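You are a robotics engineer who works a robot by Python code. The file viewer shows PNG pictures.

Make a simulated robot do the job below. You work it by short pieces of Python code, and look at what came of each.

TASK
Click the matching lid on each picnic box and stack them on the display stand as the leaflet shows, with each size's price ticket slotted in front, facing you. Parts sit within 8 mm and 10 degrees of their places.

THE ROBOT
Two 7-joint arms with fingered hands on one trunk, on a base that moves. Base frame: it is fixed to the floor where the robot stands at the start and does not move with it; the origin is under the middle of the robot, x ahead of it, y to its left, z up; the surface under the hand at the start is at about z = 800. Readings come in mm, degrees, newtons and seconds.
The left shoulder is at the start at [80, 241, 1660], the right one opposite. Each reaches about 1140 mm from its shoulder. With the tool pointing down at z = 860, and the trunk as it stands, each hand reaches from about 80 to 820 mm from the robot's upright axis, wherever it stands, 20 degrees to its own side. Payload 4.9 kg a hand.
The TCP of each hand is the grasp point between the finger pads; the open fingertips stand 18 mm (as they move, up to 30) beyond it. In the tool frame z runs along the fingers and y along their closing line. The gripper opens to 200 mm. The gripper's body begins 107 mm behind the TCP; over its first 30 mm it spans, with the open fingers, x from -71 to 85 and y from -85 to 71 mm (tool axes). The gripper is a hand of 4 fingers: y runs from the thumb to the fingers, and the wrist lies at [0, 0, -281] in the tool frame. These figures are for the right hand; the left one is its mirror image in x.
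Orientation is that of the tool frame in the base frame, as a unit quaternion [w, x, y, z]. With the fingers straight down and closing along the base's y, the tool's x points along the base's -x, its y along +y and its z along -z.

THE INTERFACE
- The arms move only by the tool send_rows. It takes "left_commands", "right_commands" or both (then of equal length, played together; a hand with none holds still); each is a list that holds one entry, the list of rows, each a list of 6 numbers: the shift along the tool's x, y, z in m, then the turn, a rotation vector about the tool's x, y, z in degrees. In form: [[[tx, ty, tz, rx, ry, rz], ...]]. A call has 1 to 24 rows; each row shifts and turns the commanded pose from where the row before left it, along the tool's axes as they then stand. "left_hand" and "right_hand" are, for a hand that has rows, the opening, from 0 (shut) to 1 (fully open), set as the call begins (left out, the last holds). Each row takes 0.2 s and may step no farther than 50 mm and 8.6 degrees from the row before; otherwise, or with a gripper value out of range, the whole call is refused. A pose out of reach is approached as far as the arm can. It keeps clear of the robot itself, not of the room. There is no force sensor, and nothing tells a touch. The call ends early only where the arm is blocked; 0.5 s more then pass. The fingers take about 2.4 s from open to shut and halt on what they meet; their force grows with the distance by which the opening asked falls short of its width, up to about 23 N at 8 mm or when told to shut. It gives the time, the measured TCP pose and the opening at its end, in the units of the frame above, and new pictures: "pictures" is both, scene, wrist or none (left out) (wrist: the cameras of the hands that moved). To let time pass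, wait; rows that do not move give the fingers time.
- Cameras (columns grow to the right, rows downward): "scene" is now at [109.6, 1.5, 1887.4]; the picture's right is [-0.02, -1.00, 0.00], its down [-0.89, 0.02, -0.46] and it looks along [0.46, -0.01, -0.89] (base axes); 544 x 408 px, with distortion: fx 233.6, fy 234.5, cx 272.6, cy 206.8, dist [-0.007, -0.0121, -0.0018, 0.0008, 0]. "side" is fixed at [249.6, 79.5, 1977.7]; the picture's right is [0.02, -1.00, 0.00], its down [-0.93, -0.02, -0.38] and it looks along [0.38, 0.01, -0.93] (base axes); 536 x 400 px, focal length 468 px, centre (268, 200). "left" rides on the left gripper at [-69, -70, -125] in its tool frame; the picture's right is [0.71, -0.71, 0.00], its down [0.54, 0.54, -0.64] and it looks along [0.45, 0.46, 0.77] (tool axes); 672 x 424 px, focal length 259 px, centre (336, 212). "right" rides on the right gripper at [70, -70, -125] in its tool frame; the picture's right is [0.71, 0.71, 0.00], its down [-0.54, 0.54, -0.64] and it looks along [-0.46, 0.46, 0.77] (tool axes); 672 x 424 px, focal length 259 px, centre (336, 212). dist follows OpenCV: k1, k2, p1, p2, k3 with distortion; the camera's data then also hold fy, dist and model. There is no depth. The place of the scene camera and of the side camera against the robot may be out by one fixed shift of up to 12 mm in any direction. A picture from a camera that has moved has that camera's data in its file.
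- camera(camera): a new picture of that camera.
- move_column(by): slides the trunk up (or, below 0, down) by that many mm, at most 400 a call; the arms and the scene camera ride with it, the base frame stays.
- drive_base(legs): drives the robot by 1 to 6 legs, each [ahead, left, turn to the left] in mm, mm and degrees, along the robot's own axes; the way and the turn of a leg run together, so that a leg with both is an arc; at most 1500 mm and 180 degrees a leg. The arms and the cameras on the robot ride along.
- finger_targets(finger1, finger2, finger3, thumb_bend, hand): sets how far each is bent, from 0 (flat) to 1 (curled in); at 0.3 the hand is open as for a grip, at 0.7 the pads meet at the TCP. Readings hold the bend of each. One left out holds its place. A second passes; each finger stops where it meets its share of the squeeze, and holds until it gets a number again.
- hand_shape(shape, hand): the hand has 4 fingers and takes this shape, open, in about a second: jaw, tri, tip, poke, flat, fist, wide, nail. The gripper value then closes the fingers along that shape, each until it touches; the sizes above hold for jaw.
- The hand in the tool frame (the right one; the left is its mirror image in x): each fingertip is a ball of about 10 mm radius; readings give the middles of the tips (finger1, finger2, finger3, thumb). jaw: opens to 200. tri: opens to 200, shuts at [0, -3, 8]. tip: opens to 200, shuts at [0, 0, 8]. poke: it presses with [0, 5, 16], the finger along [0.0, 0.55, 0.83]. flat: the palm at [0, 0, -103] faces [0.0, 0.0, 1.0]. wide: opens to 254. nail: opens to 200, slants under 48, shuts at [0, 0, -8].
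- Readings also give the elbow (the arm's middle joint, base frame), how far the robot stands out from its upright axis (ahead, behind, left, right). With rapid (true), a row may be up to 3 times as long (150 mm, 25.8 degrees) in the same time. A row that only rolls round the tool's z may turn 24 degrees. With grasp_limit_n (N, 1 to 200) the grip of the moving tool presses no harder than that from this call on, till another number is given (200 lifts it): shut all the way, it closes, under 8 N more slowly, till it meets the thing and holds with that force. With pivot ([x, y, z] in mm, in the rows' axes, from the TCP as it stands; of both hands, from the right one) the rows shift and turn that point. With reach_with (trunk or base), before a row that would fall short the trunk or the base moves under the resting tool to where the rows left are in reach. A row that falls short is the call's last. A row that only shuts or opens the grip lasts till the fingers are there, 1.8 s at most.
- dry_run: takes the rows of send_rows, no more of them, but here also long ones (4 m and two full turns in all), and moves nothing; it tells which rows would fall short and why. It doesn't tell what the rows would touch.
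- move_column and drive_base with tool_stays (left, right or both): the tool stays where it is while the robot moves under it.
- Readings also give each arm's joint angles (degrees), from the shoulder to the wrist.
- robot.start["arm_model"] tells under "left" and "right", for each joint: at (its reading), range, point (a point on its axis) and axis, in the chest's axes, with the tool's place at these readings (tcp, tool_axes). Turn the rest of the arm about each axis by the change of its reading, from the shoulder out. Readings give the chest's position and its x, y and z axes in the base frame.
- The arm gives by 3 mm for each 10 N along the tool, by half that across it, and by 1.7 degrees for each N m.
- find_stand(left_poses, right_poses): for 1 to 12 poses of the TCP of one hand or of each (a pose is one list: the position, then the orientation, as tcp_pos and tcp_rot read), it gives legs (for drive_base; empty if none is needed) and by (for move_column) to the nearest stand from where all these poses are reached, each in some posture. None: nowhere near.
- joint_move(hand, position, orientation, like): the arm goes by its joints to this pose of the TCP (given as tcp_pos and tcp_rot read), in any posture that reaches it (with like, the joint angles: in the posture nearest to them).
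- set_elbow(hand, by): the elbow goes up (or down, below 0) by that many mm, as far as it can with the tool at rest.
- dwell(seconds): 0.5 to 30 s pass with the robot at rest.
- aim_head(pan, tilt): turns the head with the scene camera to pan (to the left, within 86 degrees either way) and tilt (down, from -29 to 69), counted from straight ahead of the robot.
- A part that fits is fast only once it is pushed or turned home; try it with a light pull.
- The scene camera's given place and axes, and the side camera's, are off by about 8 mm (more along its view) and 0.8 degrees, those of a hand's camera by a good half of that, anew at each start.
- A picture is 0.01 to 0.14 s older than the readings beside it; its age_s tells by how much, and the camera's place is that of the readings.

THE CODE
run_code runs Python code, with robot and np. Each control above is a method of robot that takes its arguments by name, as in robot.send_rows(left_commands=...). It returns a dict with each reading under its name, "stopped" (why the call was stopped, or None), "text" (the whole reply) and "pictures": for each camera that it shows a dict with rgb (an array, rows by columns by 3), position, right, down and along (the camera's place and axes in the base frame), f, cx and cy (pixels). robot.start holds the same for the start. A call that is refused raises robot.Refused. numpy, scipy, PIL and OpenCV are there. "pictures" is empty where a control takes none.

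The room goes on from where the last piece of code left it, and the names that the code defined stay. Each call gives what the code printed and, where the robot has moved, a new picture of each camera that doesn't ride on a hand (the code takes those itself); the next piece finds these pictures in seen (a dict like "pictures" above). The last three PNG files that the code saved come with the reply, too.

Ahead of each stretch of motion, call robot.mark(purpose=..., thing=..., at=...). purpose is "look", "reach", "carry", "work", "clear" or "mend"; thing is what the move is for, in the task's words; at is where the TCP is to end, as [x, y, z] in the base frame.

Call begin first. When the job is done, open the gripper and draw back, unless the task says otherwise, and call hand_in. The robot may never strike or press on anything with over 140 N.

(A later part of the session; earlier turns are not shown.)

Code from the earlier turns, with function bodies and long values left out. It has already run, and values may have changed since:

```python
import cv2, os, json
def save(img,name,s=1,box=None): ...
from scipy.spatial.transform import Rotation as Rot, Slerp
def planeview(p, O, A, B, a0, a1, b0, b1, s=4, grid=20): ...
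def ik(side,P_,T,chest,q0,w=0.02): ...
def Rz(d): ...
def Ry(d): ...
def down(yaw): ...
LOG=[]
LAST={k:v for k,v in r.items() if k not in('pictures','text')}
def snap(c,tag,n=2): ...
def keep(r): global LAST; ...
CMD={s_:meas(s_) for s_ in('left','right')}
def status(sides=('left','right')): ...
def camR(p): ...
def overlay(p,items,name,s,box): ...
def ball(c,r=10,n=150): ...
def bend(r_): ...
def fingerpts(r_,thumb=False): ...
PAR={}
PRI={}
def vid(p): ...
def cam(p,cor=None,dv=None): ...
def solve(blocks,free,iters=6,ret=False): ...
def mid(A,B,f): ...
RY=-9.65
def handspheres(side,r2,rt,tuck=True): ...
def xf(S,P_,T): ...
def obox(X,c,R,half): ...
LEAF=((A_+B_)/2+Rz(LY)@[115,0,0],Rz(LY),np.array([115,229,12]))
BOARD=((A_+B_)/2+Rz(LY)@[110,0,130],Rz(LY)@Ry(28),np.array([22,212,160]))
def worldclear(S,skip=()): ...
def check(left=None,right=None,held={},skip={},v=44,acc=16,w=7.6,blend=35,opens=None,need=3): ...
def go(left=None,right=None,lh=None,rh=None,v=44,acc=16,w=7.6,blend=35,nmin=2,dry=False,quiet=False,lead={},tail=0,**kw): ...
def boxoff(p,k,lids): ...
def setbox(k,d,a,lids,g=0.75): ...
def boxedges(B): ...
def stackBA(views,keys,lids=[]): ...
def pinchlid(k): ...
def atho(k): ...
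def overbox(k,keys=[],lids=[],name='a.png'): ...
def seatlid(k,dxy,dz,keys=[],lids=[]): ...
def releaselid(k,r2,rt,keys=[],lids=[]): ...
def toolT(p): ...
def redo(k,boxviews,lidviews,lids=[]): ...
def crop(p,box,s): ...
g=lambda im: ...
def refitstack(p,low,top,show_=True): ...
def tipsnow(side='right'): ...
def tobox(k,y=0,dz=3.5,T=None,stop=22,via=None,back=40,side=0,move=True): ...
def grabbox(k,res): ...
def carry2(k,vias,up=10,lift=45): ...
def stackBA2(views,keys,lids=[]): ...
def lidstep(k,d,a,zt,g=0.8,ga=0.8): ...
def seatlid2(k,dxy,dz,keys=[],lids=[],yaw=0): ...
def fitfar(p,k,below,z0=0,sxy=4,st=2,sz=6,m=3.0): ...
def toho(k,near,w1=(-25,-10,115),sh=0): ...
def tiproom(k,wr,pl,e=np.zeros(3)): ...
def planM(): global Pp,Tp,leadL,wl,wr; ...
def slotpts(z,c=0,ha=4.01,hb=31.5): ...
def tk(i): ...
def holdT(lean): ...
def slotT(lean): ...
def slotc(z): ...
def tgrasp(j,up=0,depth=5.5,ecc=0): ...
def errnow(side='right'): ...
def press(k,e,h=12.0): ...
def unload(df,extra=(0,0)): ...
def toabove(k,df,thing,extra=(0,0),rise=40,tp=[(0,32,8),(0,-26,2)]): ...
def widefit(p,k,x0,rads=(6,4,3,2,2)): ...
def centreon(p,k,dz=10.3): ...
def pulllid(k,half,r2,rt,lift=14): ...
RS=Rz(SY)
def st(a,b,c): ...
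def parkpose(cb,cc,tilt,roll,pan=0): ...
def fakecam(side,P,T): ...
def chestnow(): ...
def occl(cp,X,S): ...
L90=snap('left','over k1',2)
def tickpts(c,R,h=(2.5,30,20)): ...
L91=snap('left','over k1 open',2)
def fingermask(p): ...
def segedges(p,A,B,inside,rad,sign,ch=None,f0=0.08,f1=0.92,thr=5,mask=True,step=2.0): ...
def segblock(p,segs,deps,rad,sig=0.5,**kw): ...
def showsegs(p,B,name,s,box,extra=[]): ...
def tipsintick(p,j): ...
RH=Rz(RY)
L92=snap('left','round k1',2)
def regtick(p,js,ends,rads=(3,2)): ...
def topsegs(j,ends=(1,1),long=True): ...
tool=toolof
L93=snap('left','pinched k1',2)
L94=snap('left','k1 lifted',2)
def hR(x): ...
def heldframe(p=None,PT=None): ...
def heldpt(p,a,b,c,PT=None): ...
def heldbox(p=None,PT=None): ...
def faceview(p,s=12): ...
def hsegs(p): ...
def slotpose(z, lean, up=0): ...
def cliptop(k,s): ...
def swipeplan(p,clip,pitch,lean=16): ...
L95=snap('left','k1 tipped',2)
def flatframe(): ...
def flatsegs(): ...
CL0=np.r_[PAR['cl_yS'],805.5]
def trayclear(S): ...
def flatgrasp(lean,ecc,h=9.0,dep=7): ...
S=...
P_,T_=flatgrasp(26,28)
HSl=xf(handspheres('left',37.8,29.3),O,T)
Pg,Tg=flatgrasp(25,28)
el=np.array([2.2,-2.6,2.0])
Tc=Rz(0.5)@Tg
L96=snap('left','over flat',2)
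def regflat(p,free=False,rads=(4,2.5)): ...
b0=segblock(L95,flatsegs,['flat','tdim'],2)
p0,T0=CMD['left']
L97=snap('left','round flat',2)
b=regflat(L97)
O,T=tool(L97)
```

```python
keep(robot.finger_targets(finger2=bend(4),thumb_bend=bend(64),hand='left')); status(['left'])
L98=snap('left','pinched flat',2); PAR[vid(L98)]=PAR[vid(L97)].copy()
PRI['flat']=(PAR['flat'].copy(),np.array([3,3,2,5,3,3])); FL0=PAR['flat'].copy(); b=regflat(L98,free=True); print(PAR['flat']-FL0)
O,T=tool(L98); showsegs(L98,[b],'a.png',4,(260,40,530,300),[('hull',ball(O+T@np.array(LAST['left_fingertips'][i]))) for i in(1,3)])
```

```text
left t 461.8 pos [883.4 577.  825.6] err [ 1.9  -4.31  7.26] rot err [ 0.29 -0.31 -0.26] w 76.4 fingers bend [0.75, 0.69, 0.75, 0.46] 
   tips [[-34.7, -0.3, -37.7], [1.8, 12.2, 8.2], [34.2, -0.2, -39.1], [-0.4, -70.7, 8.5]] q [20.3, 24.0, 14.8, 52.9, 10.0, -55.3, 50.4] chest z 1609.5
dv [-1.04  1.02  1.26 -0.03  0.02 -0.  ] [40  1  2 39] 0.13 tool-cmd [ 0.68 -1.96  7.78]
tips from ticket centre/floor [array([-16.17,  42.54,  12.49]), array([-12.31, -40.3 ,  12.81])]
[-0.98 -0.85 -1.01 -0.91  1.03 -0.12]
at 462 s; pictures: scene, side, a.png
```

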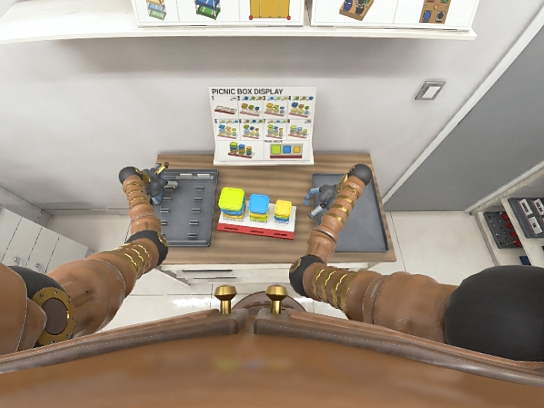

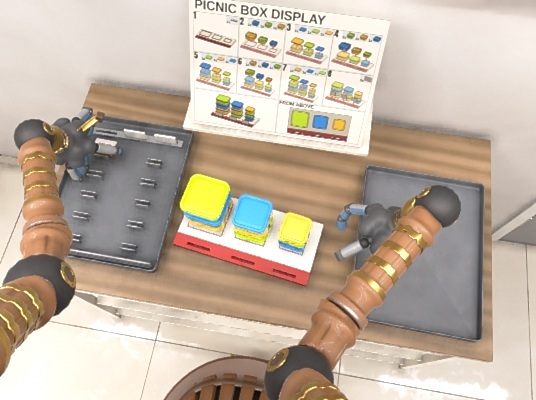

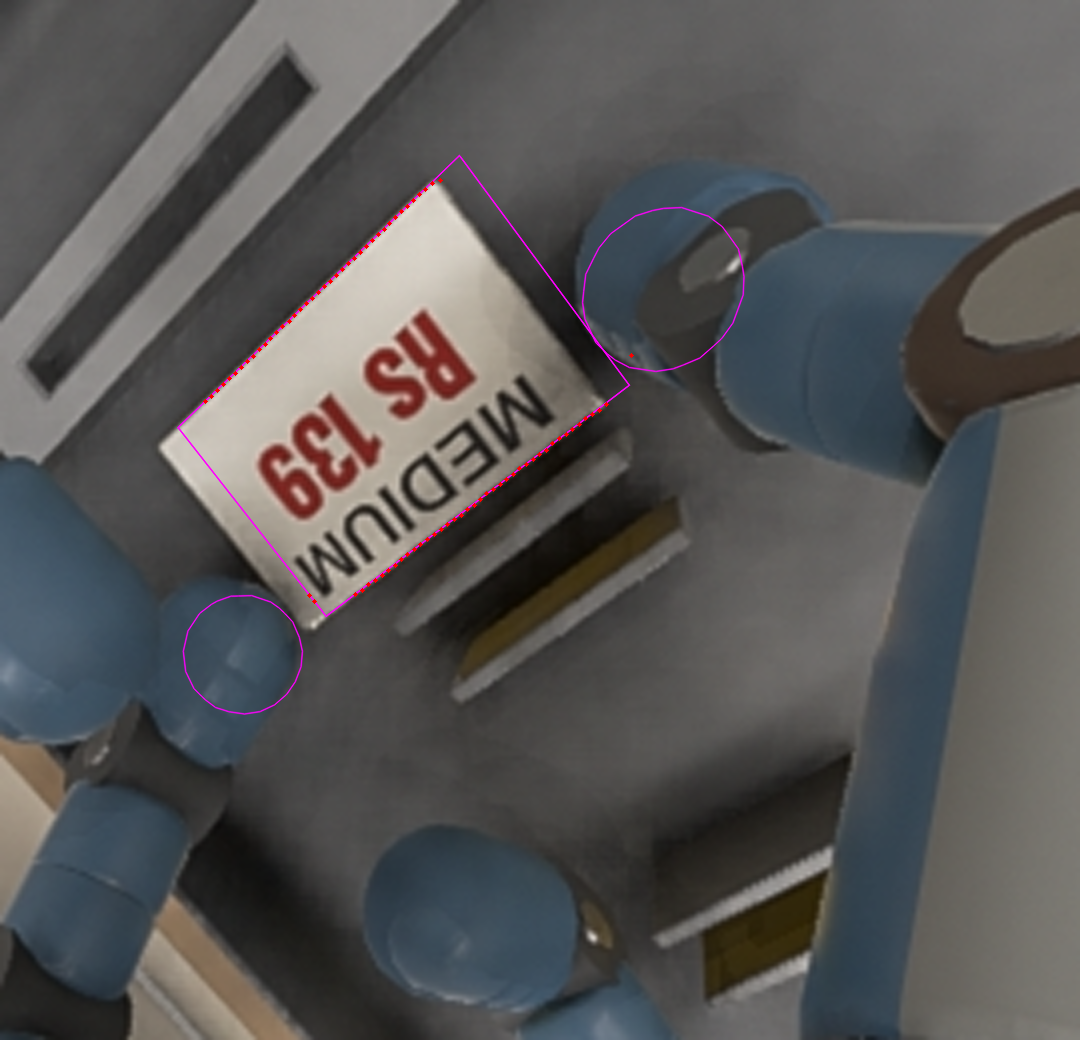

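```python
PAR['flat']=FL0+np.r_[RH@[0,4,0],0,0,0]; PRI['flat']=(PAR['flat'].copy(),np.array([3,3,2,5,.1,.1])); b=regflat(L98,free=True); print(PAR['flat']-FL0); print(tipsnow('left'))
L98b=snap('left','pinched flat b',3); print(np.abs(L98b['rgb'].astype(int)-L98['rgb']).mean())
im=np.clip((L98b['rgb']/255.)**0.7*300,0,255); save(im,'a.png',9,(285,160,385,245)); save(im,'b.png',9,(380,65,480,165))
```

```text
dv [-1.04  1.02  1.26 -0.03  0.02 -0.  ] [40 29 21 39] 0.44 tool-cmd [ 0.68 -1.96  7.78]
tips from ticket centre/floor [array([-15.92,  38.26,  12.49]), array([-12.36, -44.59,  12.81])]
[-0.24  3.43 -0.27 -0.7   0.01  0.08]
[[-37.5  -3.4 -39.5]
 [ -2.2   9.7   6.9]
 [ 30.5  -2.8 -40.3]
 [ -2.5 -72.4   8.2]]
1.4016254398772088
at 462 s; pictures: scene, side, a.png, b.png
```

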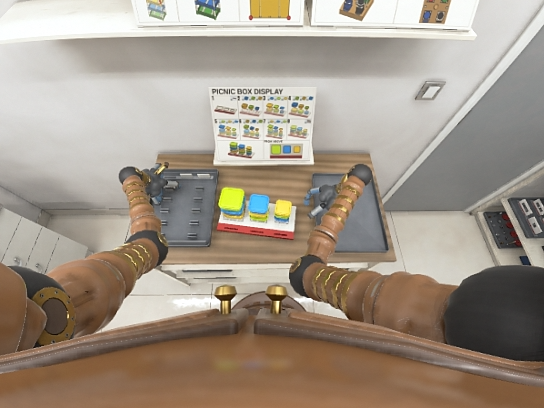

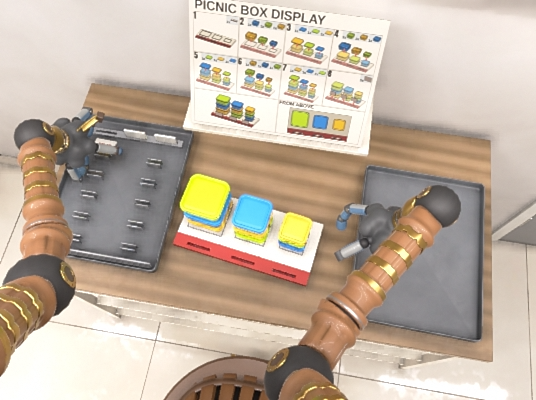

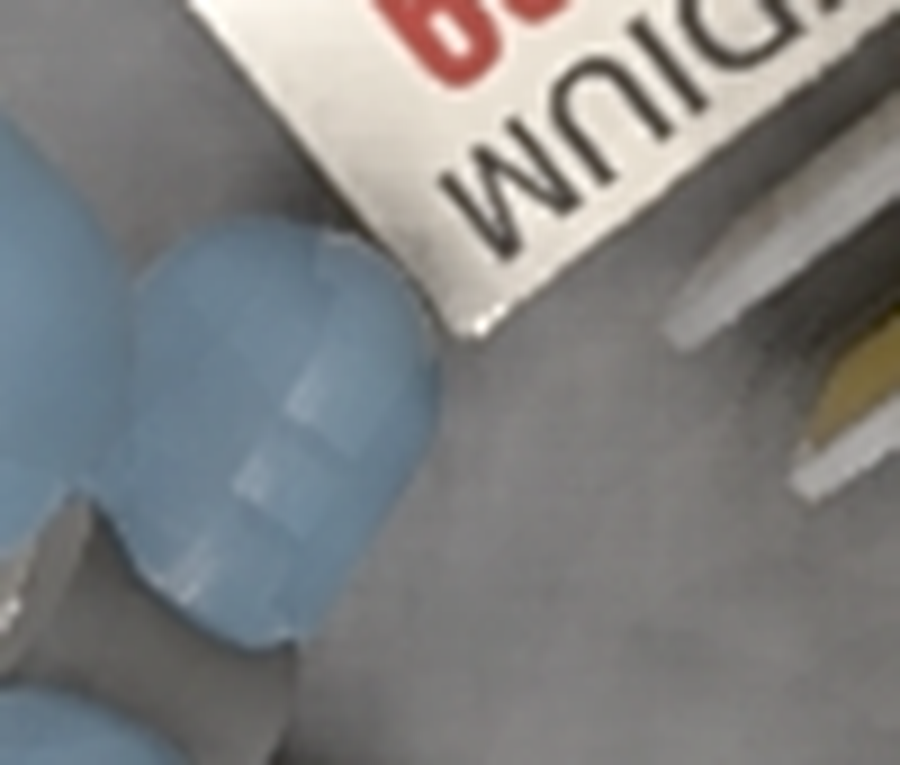

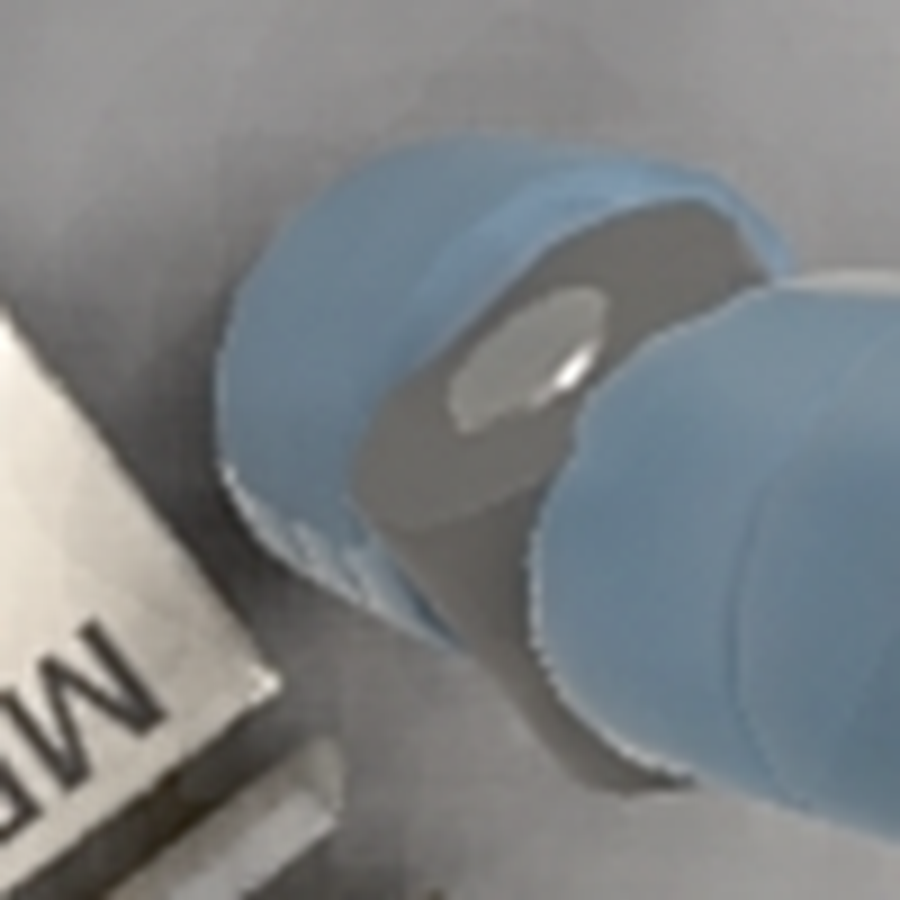

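```python
p0,T0=CMD['left']
go(left=[(p0+[0,0,3.0]+RH@[0.8,0,0],T0)],nmin=1,tail=1)
keep(robot.finger_targets(finger2=bend(7),thumb_bend=bend(61),hand='left')); status(['left'])
L99=snap('left','pinched flat 2',2); PAR[vid(L99)]=PAR[vid(L97)].copy()
FL1=PAR['flat'].copy(); PRI['flat']=(PAR['flat'].copy(),np.array([3,3,2,5,3,3])); b=regflat(L99,free=True,rads=(6,4,2.5)); print(PAR['flat']-FL1)
O,T=tool(L99); showsegs(L99,[b],'a.png',4,(260,40,530,300),[('hull',ball(O+T@np.array(LAST['left_fingertips'][i]))) for i in(1,3)])
```

```text
left t 462.7 pos [883.7 578.  826. ] err [ 1.42 -3.17  4.66] rot err [ 0.34 -0.31 -0.48] w 74.4 fingers bend [0.75, 0.67, 0.75, 0.47] 
   tips [[-34.7, -0.3, -37.7], [1.2, 14.9, 9.7], [34.2, -0.2, -39.1], [-0.2, -67.5, 9.3]] q [20.1, 23.9, 14.7, 53.3, 9.9, -55.5, 50.7] chest z 1610.4
left t 464.0 pos [883.8 578.2 822.4] err [ 1.52 -2.97  1.06] rot err [ 0.21 -0.3  -0.4 ] w 67.8 fingers bend [0.75, 0.71, 0.75, 0.49] 
   tips [[-34.7, -0.3, -37.7], [0.1, 7.6, 7.5], [34.2, -0.2, -39.1], [-0.2, -60.6, 7.1]] q [20.2, 24.0, 14.8, 52.9, 10.0, -55.4, 50.5] chest z 1610.5
dv [-1.04  1.02  1.26 -0.03  0.02 -0.  ] [40 13 15 39] 0.14 tool-cmd [ 0.82 -3.04  3.17]
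tips from ticket centre/floor [array([-13.74,  33.42,  12.19]), array([-12.83, -34.78,  12.62])]
[ 0.31 -0.78 -1.22  0.31  0.98  1.11]
at 464 s; pictures: scene, side, a.png
```

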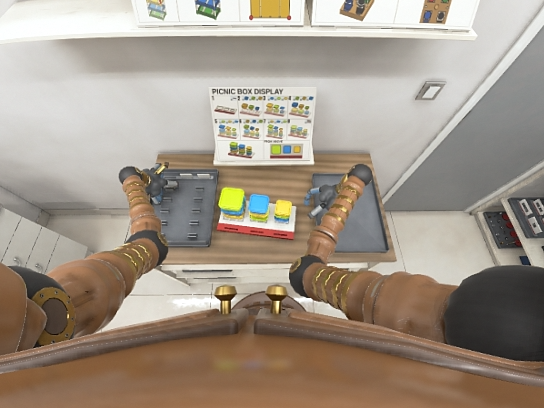

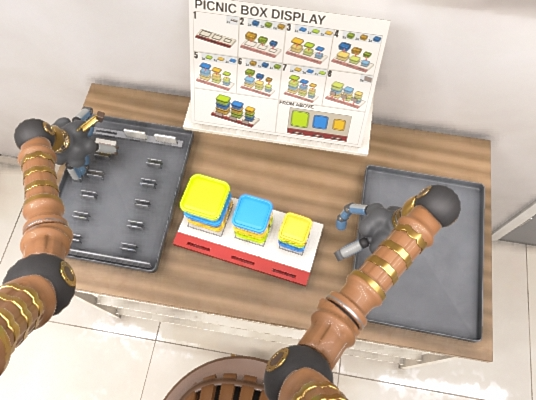

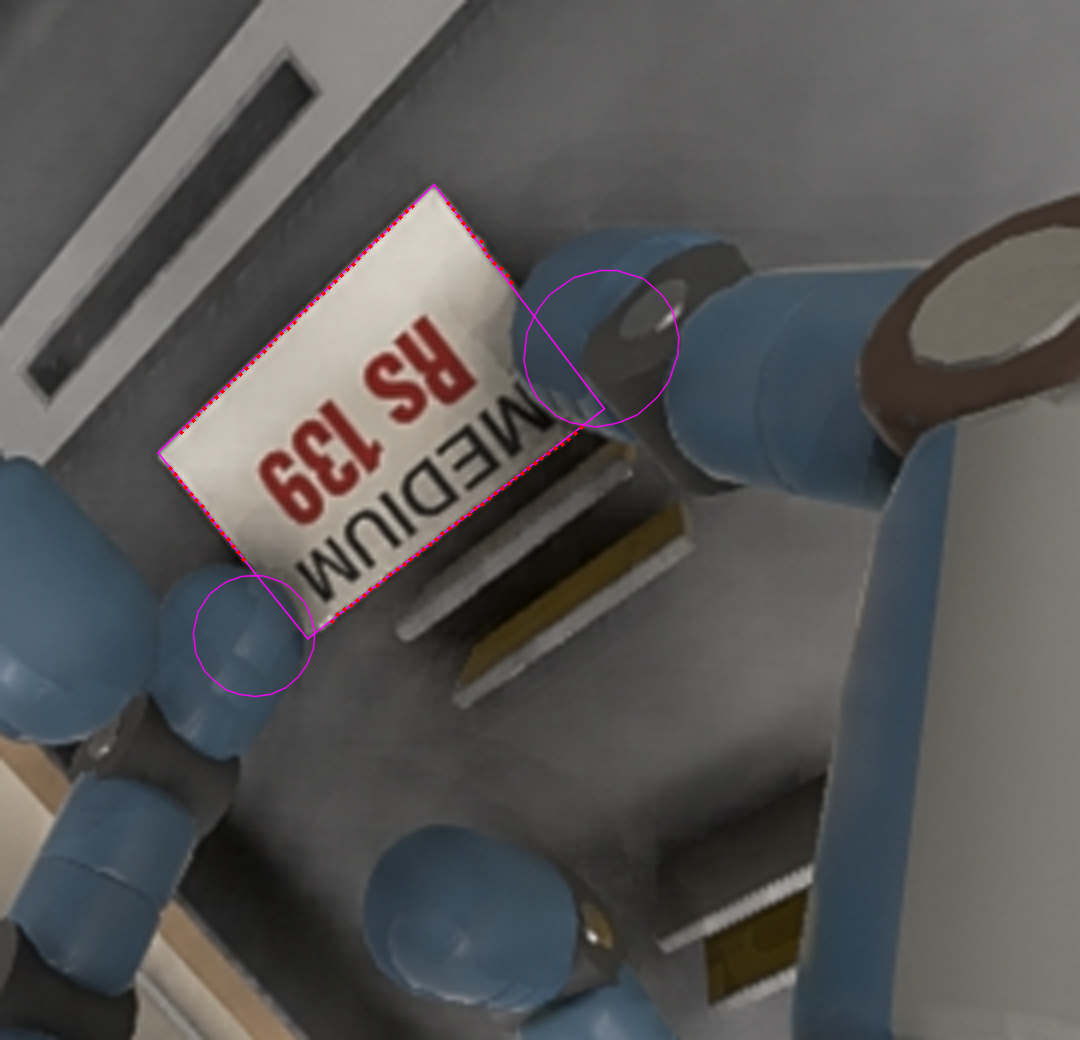

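```python
p0,T0=CMD['left']
go(left=[(p0+[0,0,14],T0)],v=6,acc=4,tail=1)
L100=snap('left','lift flat',2); PAR[vid(L100)]=PAR[vid(L97)].copy()
O,T=tool(L100); overlay(L100,[('line',np.array([l[0],l[1]])) for l in flatsegs()]+[('hull',ball(O+T@np.array(LAST['left_fingertips'][i]))) for i in(1,3)],'a.png',4,(260,40,530,300))
```

```text
left t 465.0 pos [883.3 577.6 838. ] err [ 1.02 -3.57  2.66] rot err [ 0.21 -0.3  -0.4 ] w 70.5 fingers bend [0.75, 0.71, 0.75, 0.49] 
   tips [[-34.7, -0.3, -37.7], [-0.1, 7.5, 6.9], [34.2, -0.2, -39.1], [0.5, -62.7, 7.9]] q [19.9, 23.1, 14.8, 56.3, 9.8, -57.8, 51.3] chest z 1610.5
at 465 s; pictures: scene, side, a.png
```

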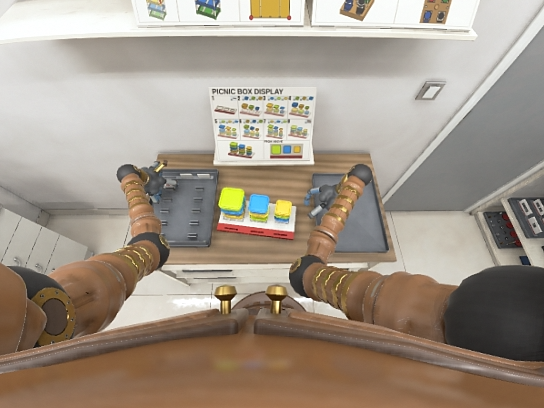

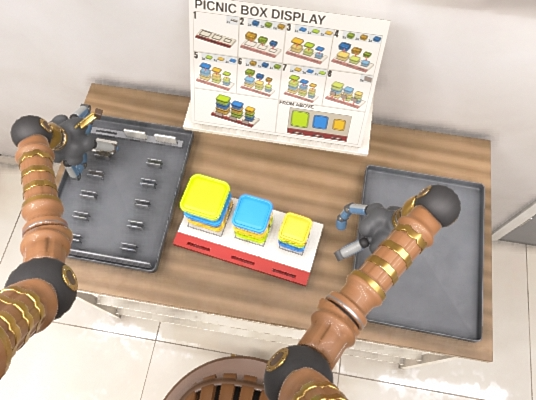

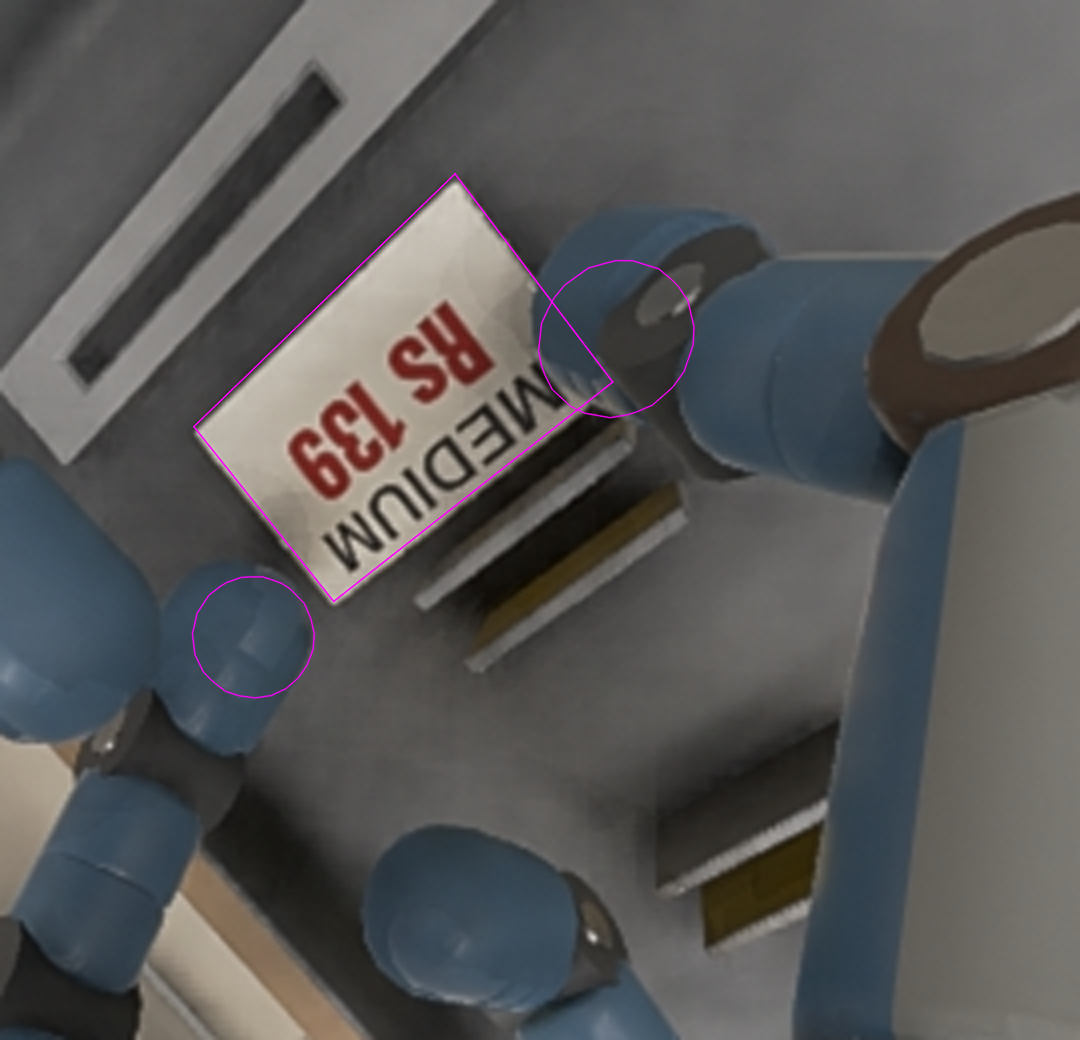

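```python
PAR['tk3'][:3]=PAR['tk2'][:3]+(PAR['tk2'][:3]-PAR['tk1'][:3])*[1,1,0]*90/np.linalg.norm((PAR['tk2']-PAR['tk1'])[:2]); print(PAR['tk3'])
L101=snap('left','over flat again',4)
ims=[]
for p in (L90,L91,L92,L93,L94,L101):
    x=PAR['tk2']; R=Rz(x[3]); o=x[:3]+R[:,0]*2.46
    print(p['tag'],(R.T@(cam(p)['position']-o)).round())
    ims.append(planeview(cam(p),o,R[:,1],-R[:,2],-34,34,-3,36,7,0))
save(np.clip(np.vstack([np.hstack(ims[:3]),np.hstack(ims[3:])])*1.4,0,255),'a.png')
o,R=flatframe(); save(planeview(cam(L100),o,R[:,1],R[:,0],-34,34,-23,23,7,0),'b.png')
for nm,yaw in(('thumb on print',RY+180),('finger on print',RY)):
    for j in(2,3):
        for ln in(0,6,12):
            T_=Rz(RY)@Ry(-ln)@down(yaw-RY); P_=PAR['tk%d'%j][:3]+[0,0,-10]-7*T_[:,2]
            q0=np.array(LAST['left_joint angles']); q0[6]+=(yaw-80)
            q_,er=ik('left',P_,T_,chestnow(),q0); S=xf(handspheres('left',20,20),P_,T_)
            print(nm,j,ln,q_.round(),round(er,1),worldclear(S,skip=('k%d'%j,)))
    for z in'LS':
        T_=RS@Ry(-28)@down(yaw-RY-180); P_=slotc(z)+RS@[-12,0,28]-7*T_[:,2]
        q0=np.array([0,10,0,100,0,-70,0 if yaw>90 else 165.]); q_,er=ik('left',P_,T_,chestnow(),q0); print(nm,'slot',z,q_.round(),round(er,1))
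```

```text
[906.83 370.91 842.71  -9.65]
over k1 [ 24.  12. 181.]
over k1 open [ 21.  18. 164.]
round k1 [ 26.  15. 144.]
pinched k1 [ 26.  14. 144.]
k1 lifted [ 25.  15. 171.]
over flat again [-56.  39. 139.]
thumb on print 2 0 [ 14.  50.   4.  11.  -4. -58. 165.] 13.2 (8.5, 'k3')
thumb on print 2 6 [ 14.  47.   7.  17.  -3. -58. 163.] 0.1 (8.3, 'k3')
thumb on print 2 12 [ 12.  36.  10.  37.  -2. -62. 160.] 0.0 (8.1, 'k3')
thumb on print 3 0 [  6.  50.  15.  11. -13. -60. 171.] 4.5 (9.4, 'k2')
thumb on print 3 6 [  5.  39.   8.  33.  -4. -66. 170.] 0.0 (9.2, 'k2')
thumb on print 3 12 [  4.  32.   9.  45.  -3. -64. 169.] 0.0 (8.8, 'k2')
thumb on print slot L [ -4. -21.  -4. 106.  -2. -57.   0.] 0.0
thumb on print slot S [-15. -11. -26.  97. -22. -64.  39.] 0.0
finger on print 2 0 [ 14.  50.   4.  11.  -4. -58. -15.] 13.3 (8.5, 'k3')
finger on print 2 6 [ 14.  47.   7.  17.  -3. -58. -17.] 0.1 (8.3, 'k3')
finger on print 2 12 [ 12.  36.  10.  37.  -2. -62. -20.] 0.0 (8.1, 'k3')
finger on print 3 0 [  7.  50.   3.  11.  -3. -60.  -8.] 4.6 (9.4, 'k2')
finger on print 3 6 [  5.  39.   8.  33.  -4. -66. -10.] 0.0 (9.2, 'k2')
finger on print 3 12 [  4.  32.   9.  45.  -3. -64. -11.] 0.0 (8.8, 'k2')
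finger on print slot L [ 15. -22. -16. 106.  -2. -56. 171.] 0.0
finger on print slot S [ 56. -42. -53.  97. -30. -44. 171.] 0.0
at 465 s; pictures: a.png, b.png
```

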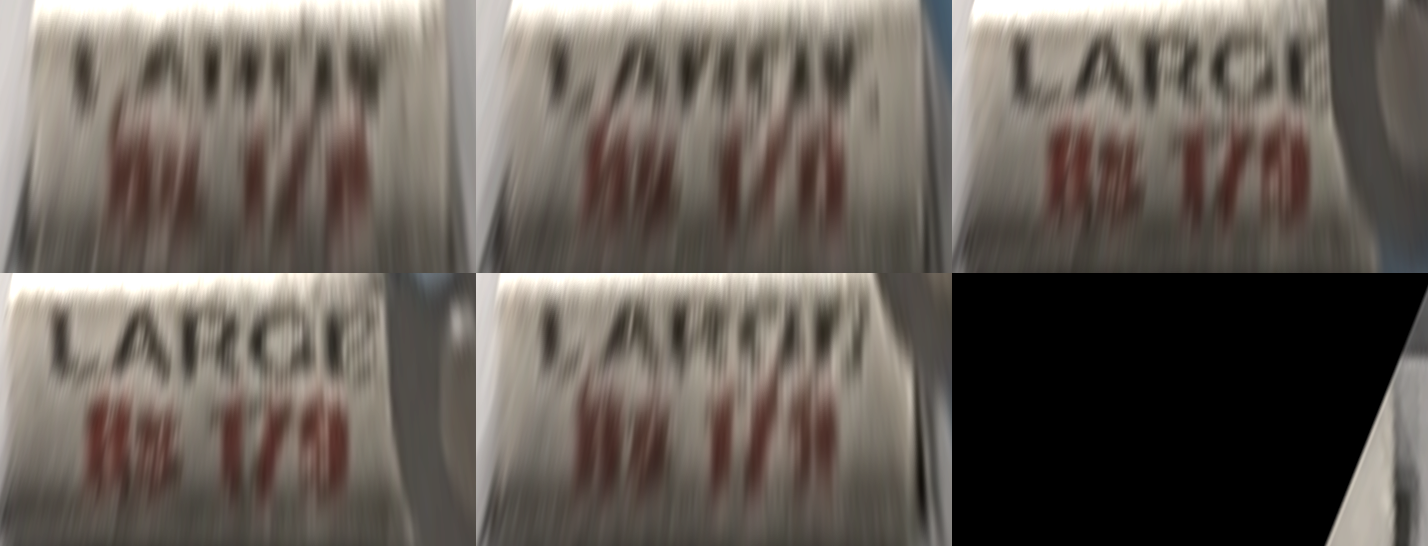

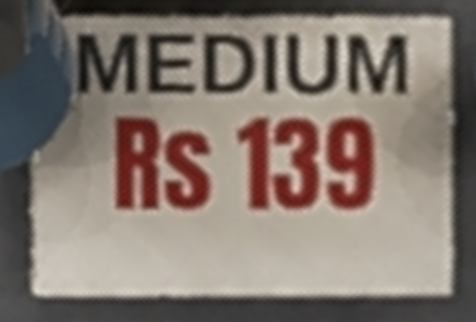

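```python
def fingerview(p,sg=1,xo=-11):
    O,T=tool(p); im=planeview(cam(p),O+T[:,0]*xo,sg*T[:,1],T[:,2],-20,110,-110,30,6,20)
    r_=abs(p['r']['left_fingertips'][1 if sg>0 else 3][1]); F=fingerpts(r_)
    for f,rr in zip(F,np.r_[np.full(8,10.5),np.full(16,12)]): cv2.circle(im,(int((f[0]+20)*6),int((f[1]+110)*6)),int(rr*6),(255,255,0),1)
    return np.clip(im*1.3,0,255)
Lx=[p for p in LOG if p['tag']=='ho gL' and p['cam']=='left'][0]
save(np.hstack([fingerview(L101),fingerview(Lx,-1)]),'a.png')
for j in(2,3):
    for ln in(4,8,12):
        for nm,yw in(('thumb',180),('finger',0)):
            T_=Rz(RY)@Ry(-ln)@down(yw); P_=PAR['tk%d'%j][:3]+[0,0,-10]-7*T_[:,2]; S=xf(handspheres('left',20,20),P_,T_)
            print(j,ln,nm,round(float((obox(S[:,:3],LEAF[0],LEAF[1],LEAF[2])-S[:,3]).min())),round(float((obox(S[:,:3],*BOARD)-S[:,3]).min())))
print(RH.T@(np.array([852,291,970])-PAR['tk3'][:3]))
```

```text
2 4 thumb 93 104
2 4 finger 93 104
2 8 thumb 94 105
2 8 finger 94 105
2 12 thumb 94 106
2 12 finger 94 106
3 4 thumb 12 29
3 4 finger 12 29
3 8 thumb 13 30
3 8 finger 13 30
3 12 thumb 13 30
3 12 finger 13 30
[-40.66 -87.97 127.29]
at 465 s; pictures: a.png
```

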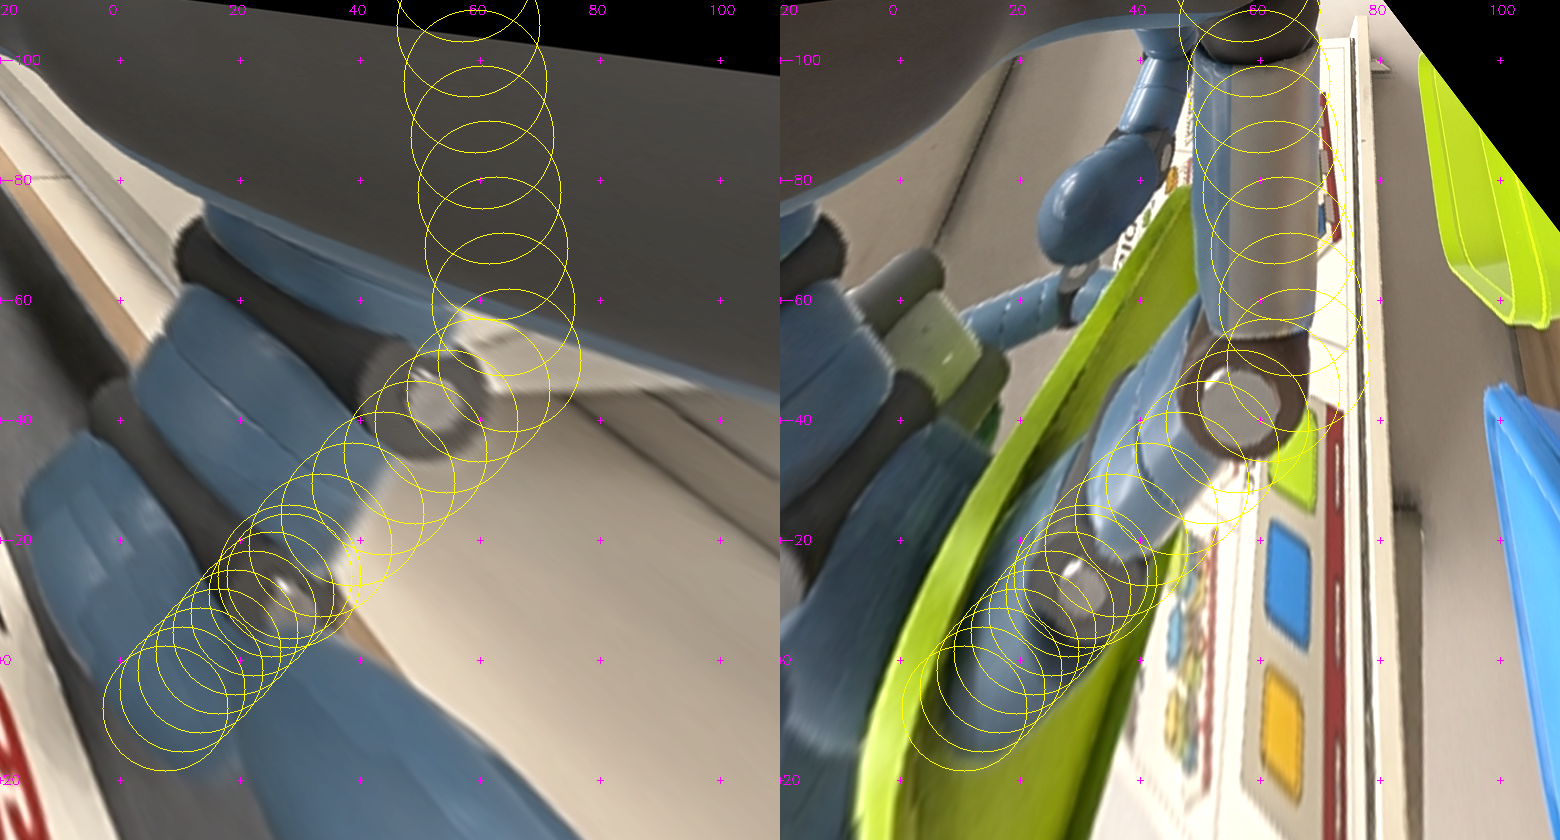

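```python
def fingerpts(r_,thumb=False):
    J=np.array([[r_,8],[r_+14+max(0,52-r_)*0.15,-13],[np.interp(r_,[7,11,52,110],[54,57,85,94]),np.interp(r_,[11,52],[-43,-50])],[57,-115]])
    return np.vstack([np.linspace(a,b,8) for a,b in zip(J[:-1],J[1:])])
def fgrasp(j,yw,lean=8,depth=11,ecc=0,up=0):
    T=Rz(RY)@Ry(-lean)@down(yw); return PAR['tk%d'%j][:3]+RH@[0,ecc,up-depth]-7*T[:,2],T
p0,T0=CMD['left']; el=np.array([1.8,-3.0,2.5])
Pg,Tg=fgrasp(2,180,8,up=28); Tg=Rz(0.45)@Tg
wl=[(p0+[0,0,42],mid(T0,Tg,0.12)),(Pg-el+[0,12,24],mid(T0,Tg,0.75)),(Pg-el,Tg)]
print(check(left=wl,blend=20,opens={'left':[22,62],'right':[57,60]})); go(left=wl,blend=20,dry=True); go(left=[(Pg-el,Tg),(Pg-el-[0,0,30],Tg)],dry=True)
```

```text
14 rows {'left': (11.1, 'k2', 14), 'hands': (521.0, '((57), (8))', 12)}
True
14 rows: in reach
15 rows: in reach
at 465 s; pictures: scene, side
```

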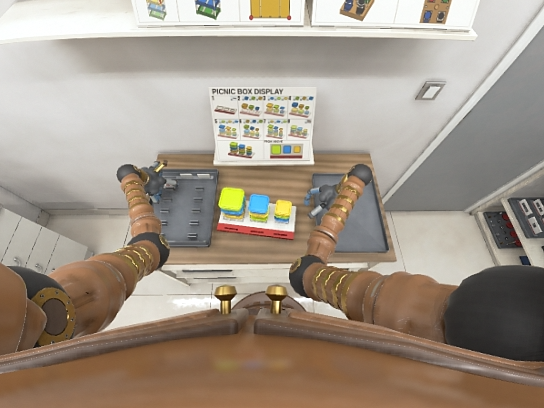

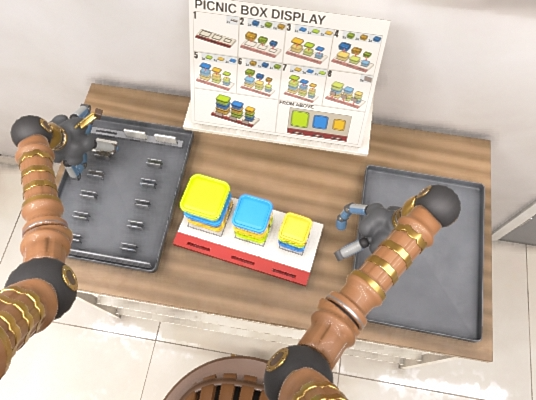

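```python
Pg,Tg=fgrasp(2,180,8,up=32); Tg=Rz(0.45)@Tg
wl=[(p0+[0,0,42],mid(T0,Tg,0.12)),(Pg-el+[0,12,20],mid(T0,Tg,0.75)),(Pg-el,Tg)]
robot.mark(purpose='reach',thing='large price ticket',at=fgrasp(2,180)[0].round().tolist())
go(left=wl,blend=20,w=8.2)
keep(robot.finger_targets(finger2=bend(21),thumb_bend=bend(22),hand='left')); status(['left'])
L102=snap('left','over k2',2); PRI[vid(L102)]=(np.zeros(6),np.array([1.2,1.2,1,.1,.1,.1]))
showsegs(L102,[segblock(L102,lambda j=j:topsegs(j),['tk2'],3) for j in(2,3)],'a.png',4,(200,40,520,300)); save(L102['rgb'],'b.png',2)
```

```text
left t 468.1 pos [918.4 458.4 871.1] err [-0.98 -4.36  2.96] rot err [ 0.24 -0.24 -0.38] w 70.7 fingers bend [0.75, 0.71, 0.75, 0.49] 
   tips [[-34.7, -0.3, -37.7], [-0.1, 7.5, 6.9], [34.2, -0.2, -39.1], [0.5, -62.7, 7.9]] q [3.4, 37.4, 28.3, 43.3, -14.0, -70.0, 156.5] chest z 1610.4
left t 469.3 pos [918.5 458.5 871. ] err [-0.88 -4.26  2.86] rot err [ 0.26 -0.08 -0.38] w 47.0 fingers bend [0.75, 0.65, 0.75, 0.66] 
   tips [[-34.7, -0.3, -37.7], [-0.2, 22.6, 7.7], [34.2, -0.2, -39.1], [0.1, -22.0, 6.9]] q [3.4, 37.4, 28.3, 43.3, -14.0, -70.0, 156.4] chest z 1610.4
at 469 s; pictures: scene, side, a.png, b.png
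```

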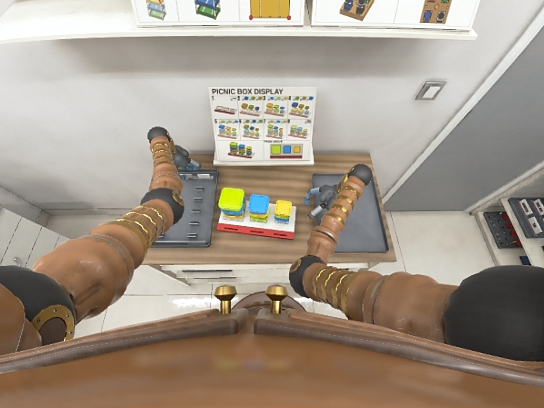

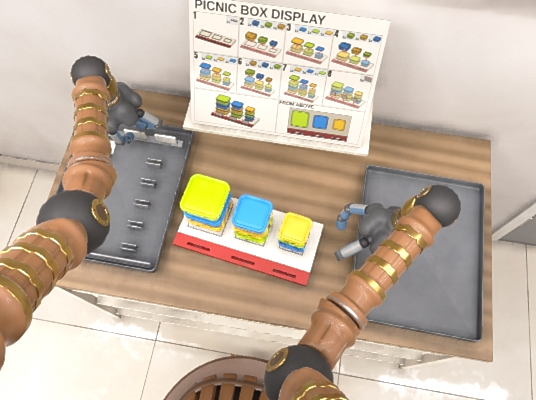

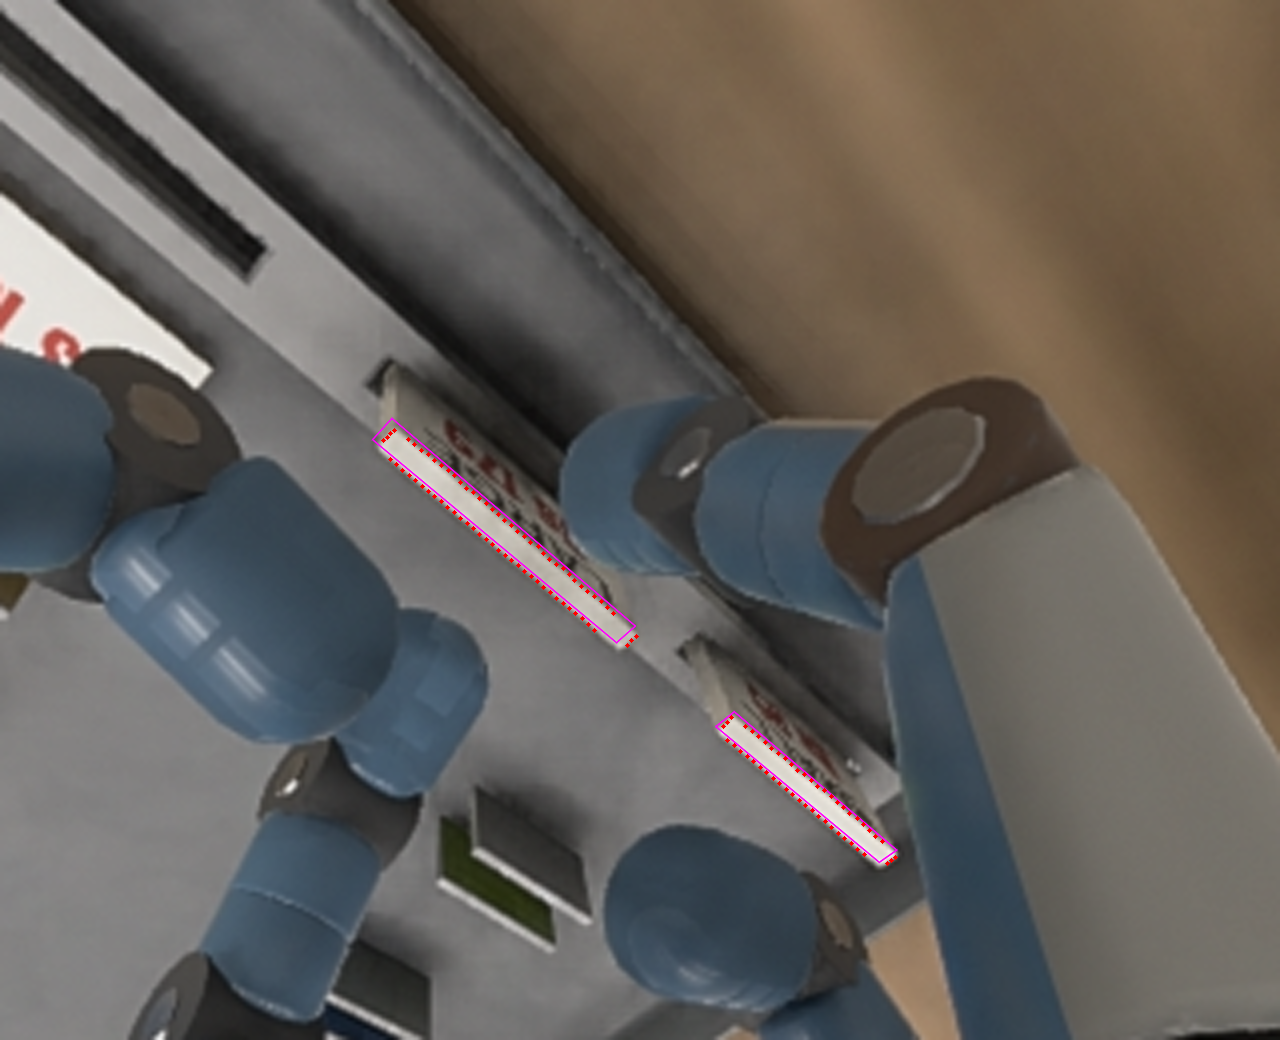

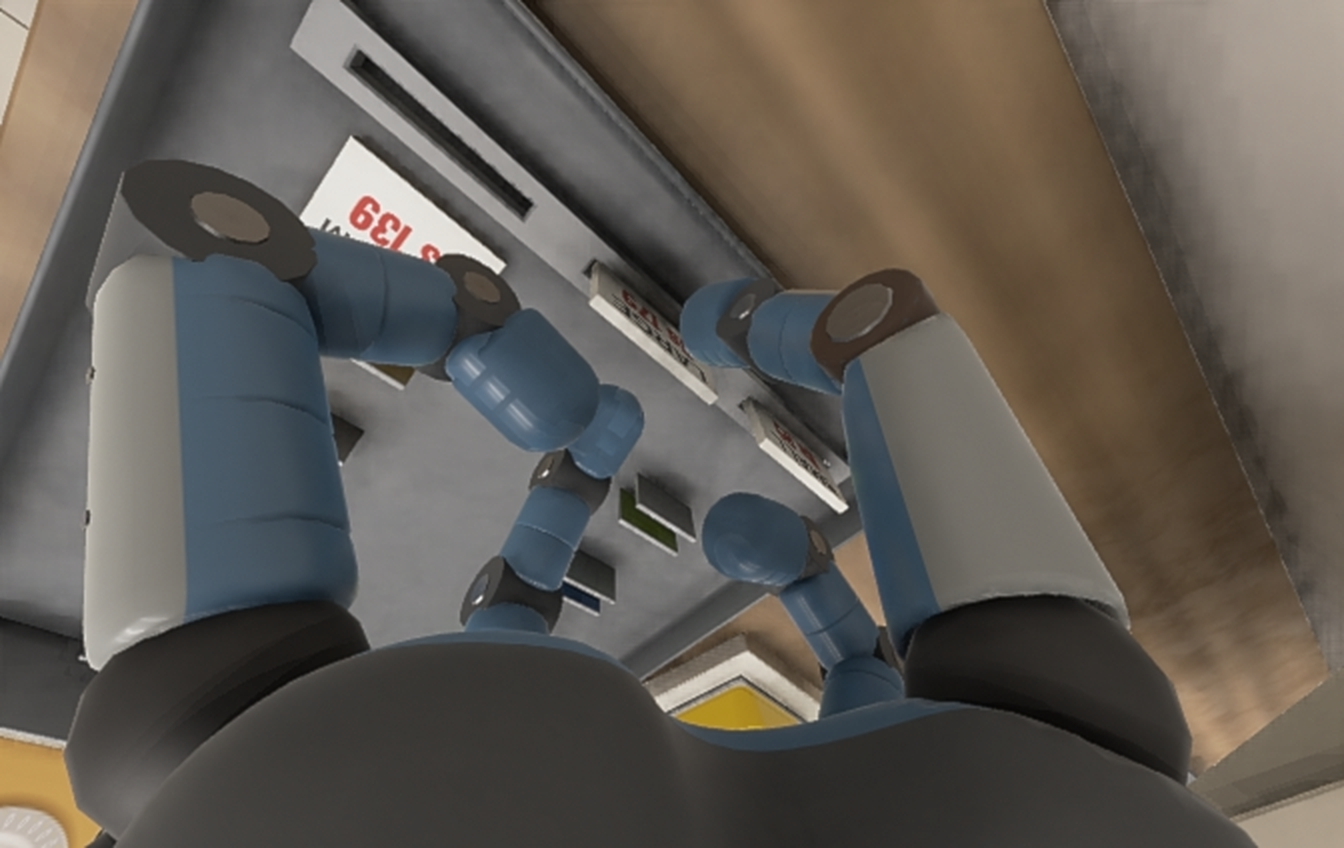

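```python
B=regtick(L102,[2,3],[(1,1),(1,1)]); tipsintick(L102,2)
O,T=tool(L102); Pg,Tg=fgrasp(2,180,8); Pg=Pg-1.0*Tg[:,1]; p0,T0=CMD['left']; s=Pg-O; print(s, np.degrees(Rot.from_matrix(Tg@T.T).as_rotvec()))
go(left=[(p0+s*[1,1,0.3],T0),(p0+s+[0,0,-0.8],T0)],v=12,acc=7,blend=4,tail=1)
L103=snap('left','round k2',2); PRI[vid(L103)]=(np.zeros(6),np.array([1.2,1.2,1,.1,.1,.1])); B=regtick(L103,[2,3],[(1,1),(1,1)],rads=(4,2)); tipsintick(L103,2)
showsegs(L103,B,'a.png',4,(200,40,520,300))
```

```text
dv [ 0.8   1.08 -0.28  0.01 -0.02 -0.03] [(73, 0.17), (50, 0.19)]
tips in ticket top [array([-22.77,  -0.26,  17.81]), array([21.26, -0.5 , 24.99])] tool-cmd [ 1.2  -3.35  3.24]
[  1.57   0.19 -32.6 ] [-0.09  0.26 -0.1 ]
left t 470.9 pos [920.8 458.7 837.4] err [-0.15 -4.25  2.66] rot err [ 0.26 -0.08 -0.38] w 44.4 fingers bend [0.75, 0.65, 0.75, 0.65] 
   tips [[-34.7, -0.3, -37.7], [-0.2, 22.6, 7.7], [34.2, -0.2, -39.1], [-0.1, -19.4, 5.7]] q [6.4, 40.8, 27.7, 31.6, -15.7, -62.1, 157.4] chest z 1610.4
dv [ 0.37  0.57 -0.59  0.01 -0.01 -0.02] [(76, 0.29), (39, 0.21)]
tips in ticket top [array([-21.08,  -1.38, -15.66]), array([20.21, -1.47, -7.74])] tool-cmd [ 1.12 -4.96  3.13]
at 471 s; pictures: scene, side, a.png
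```

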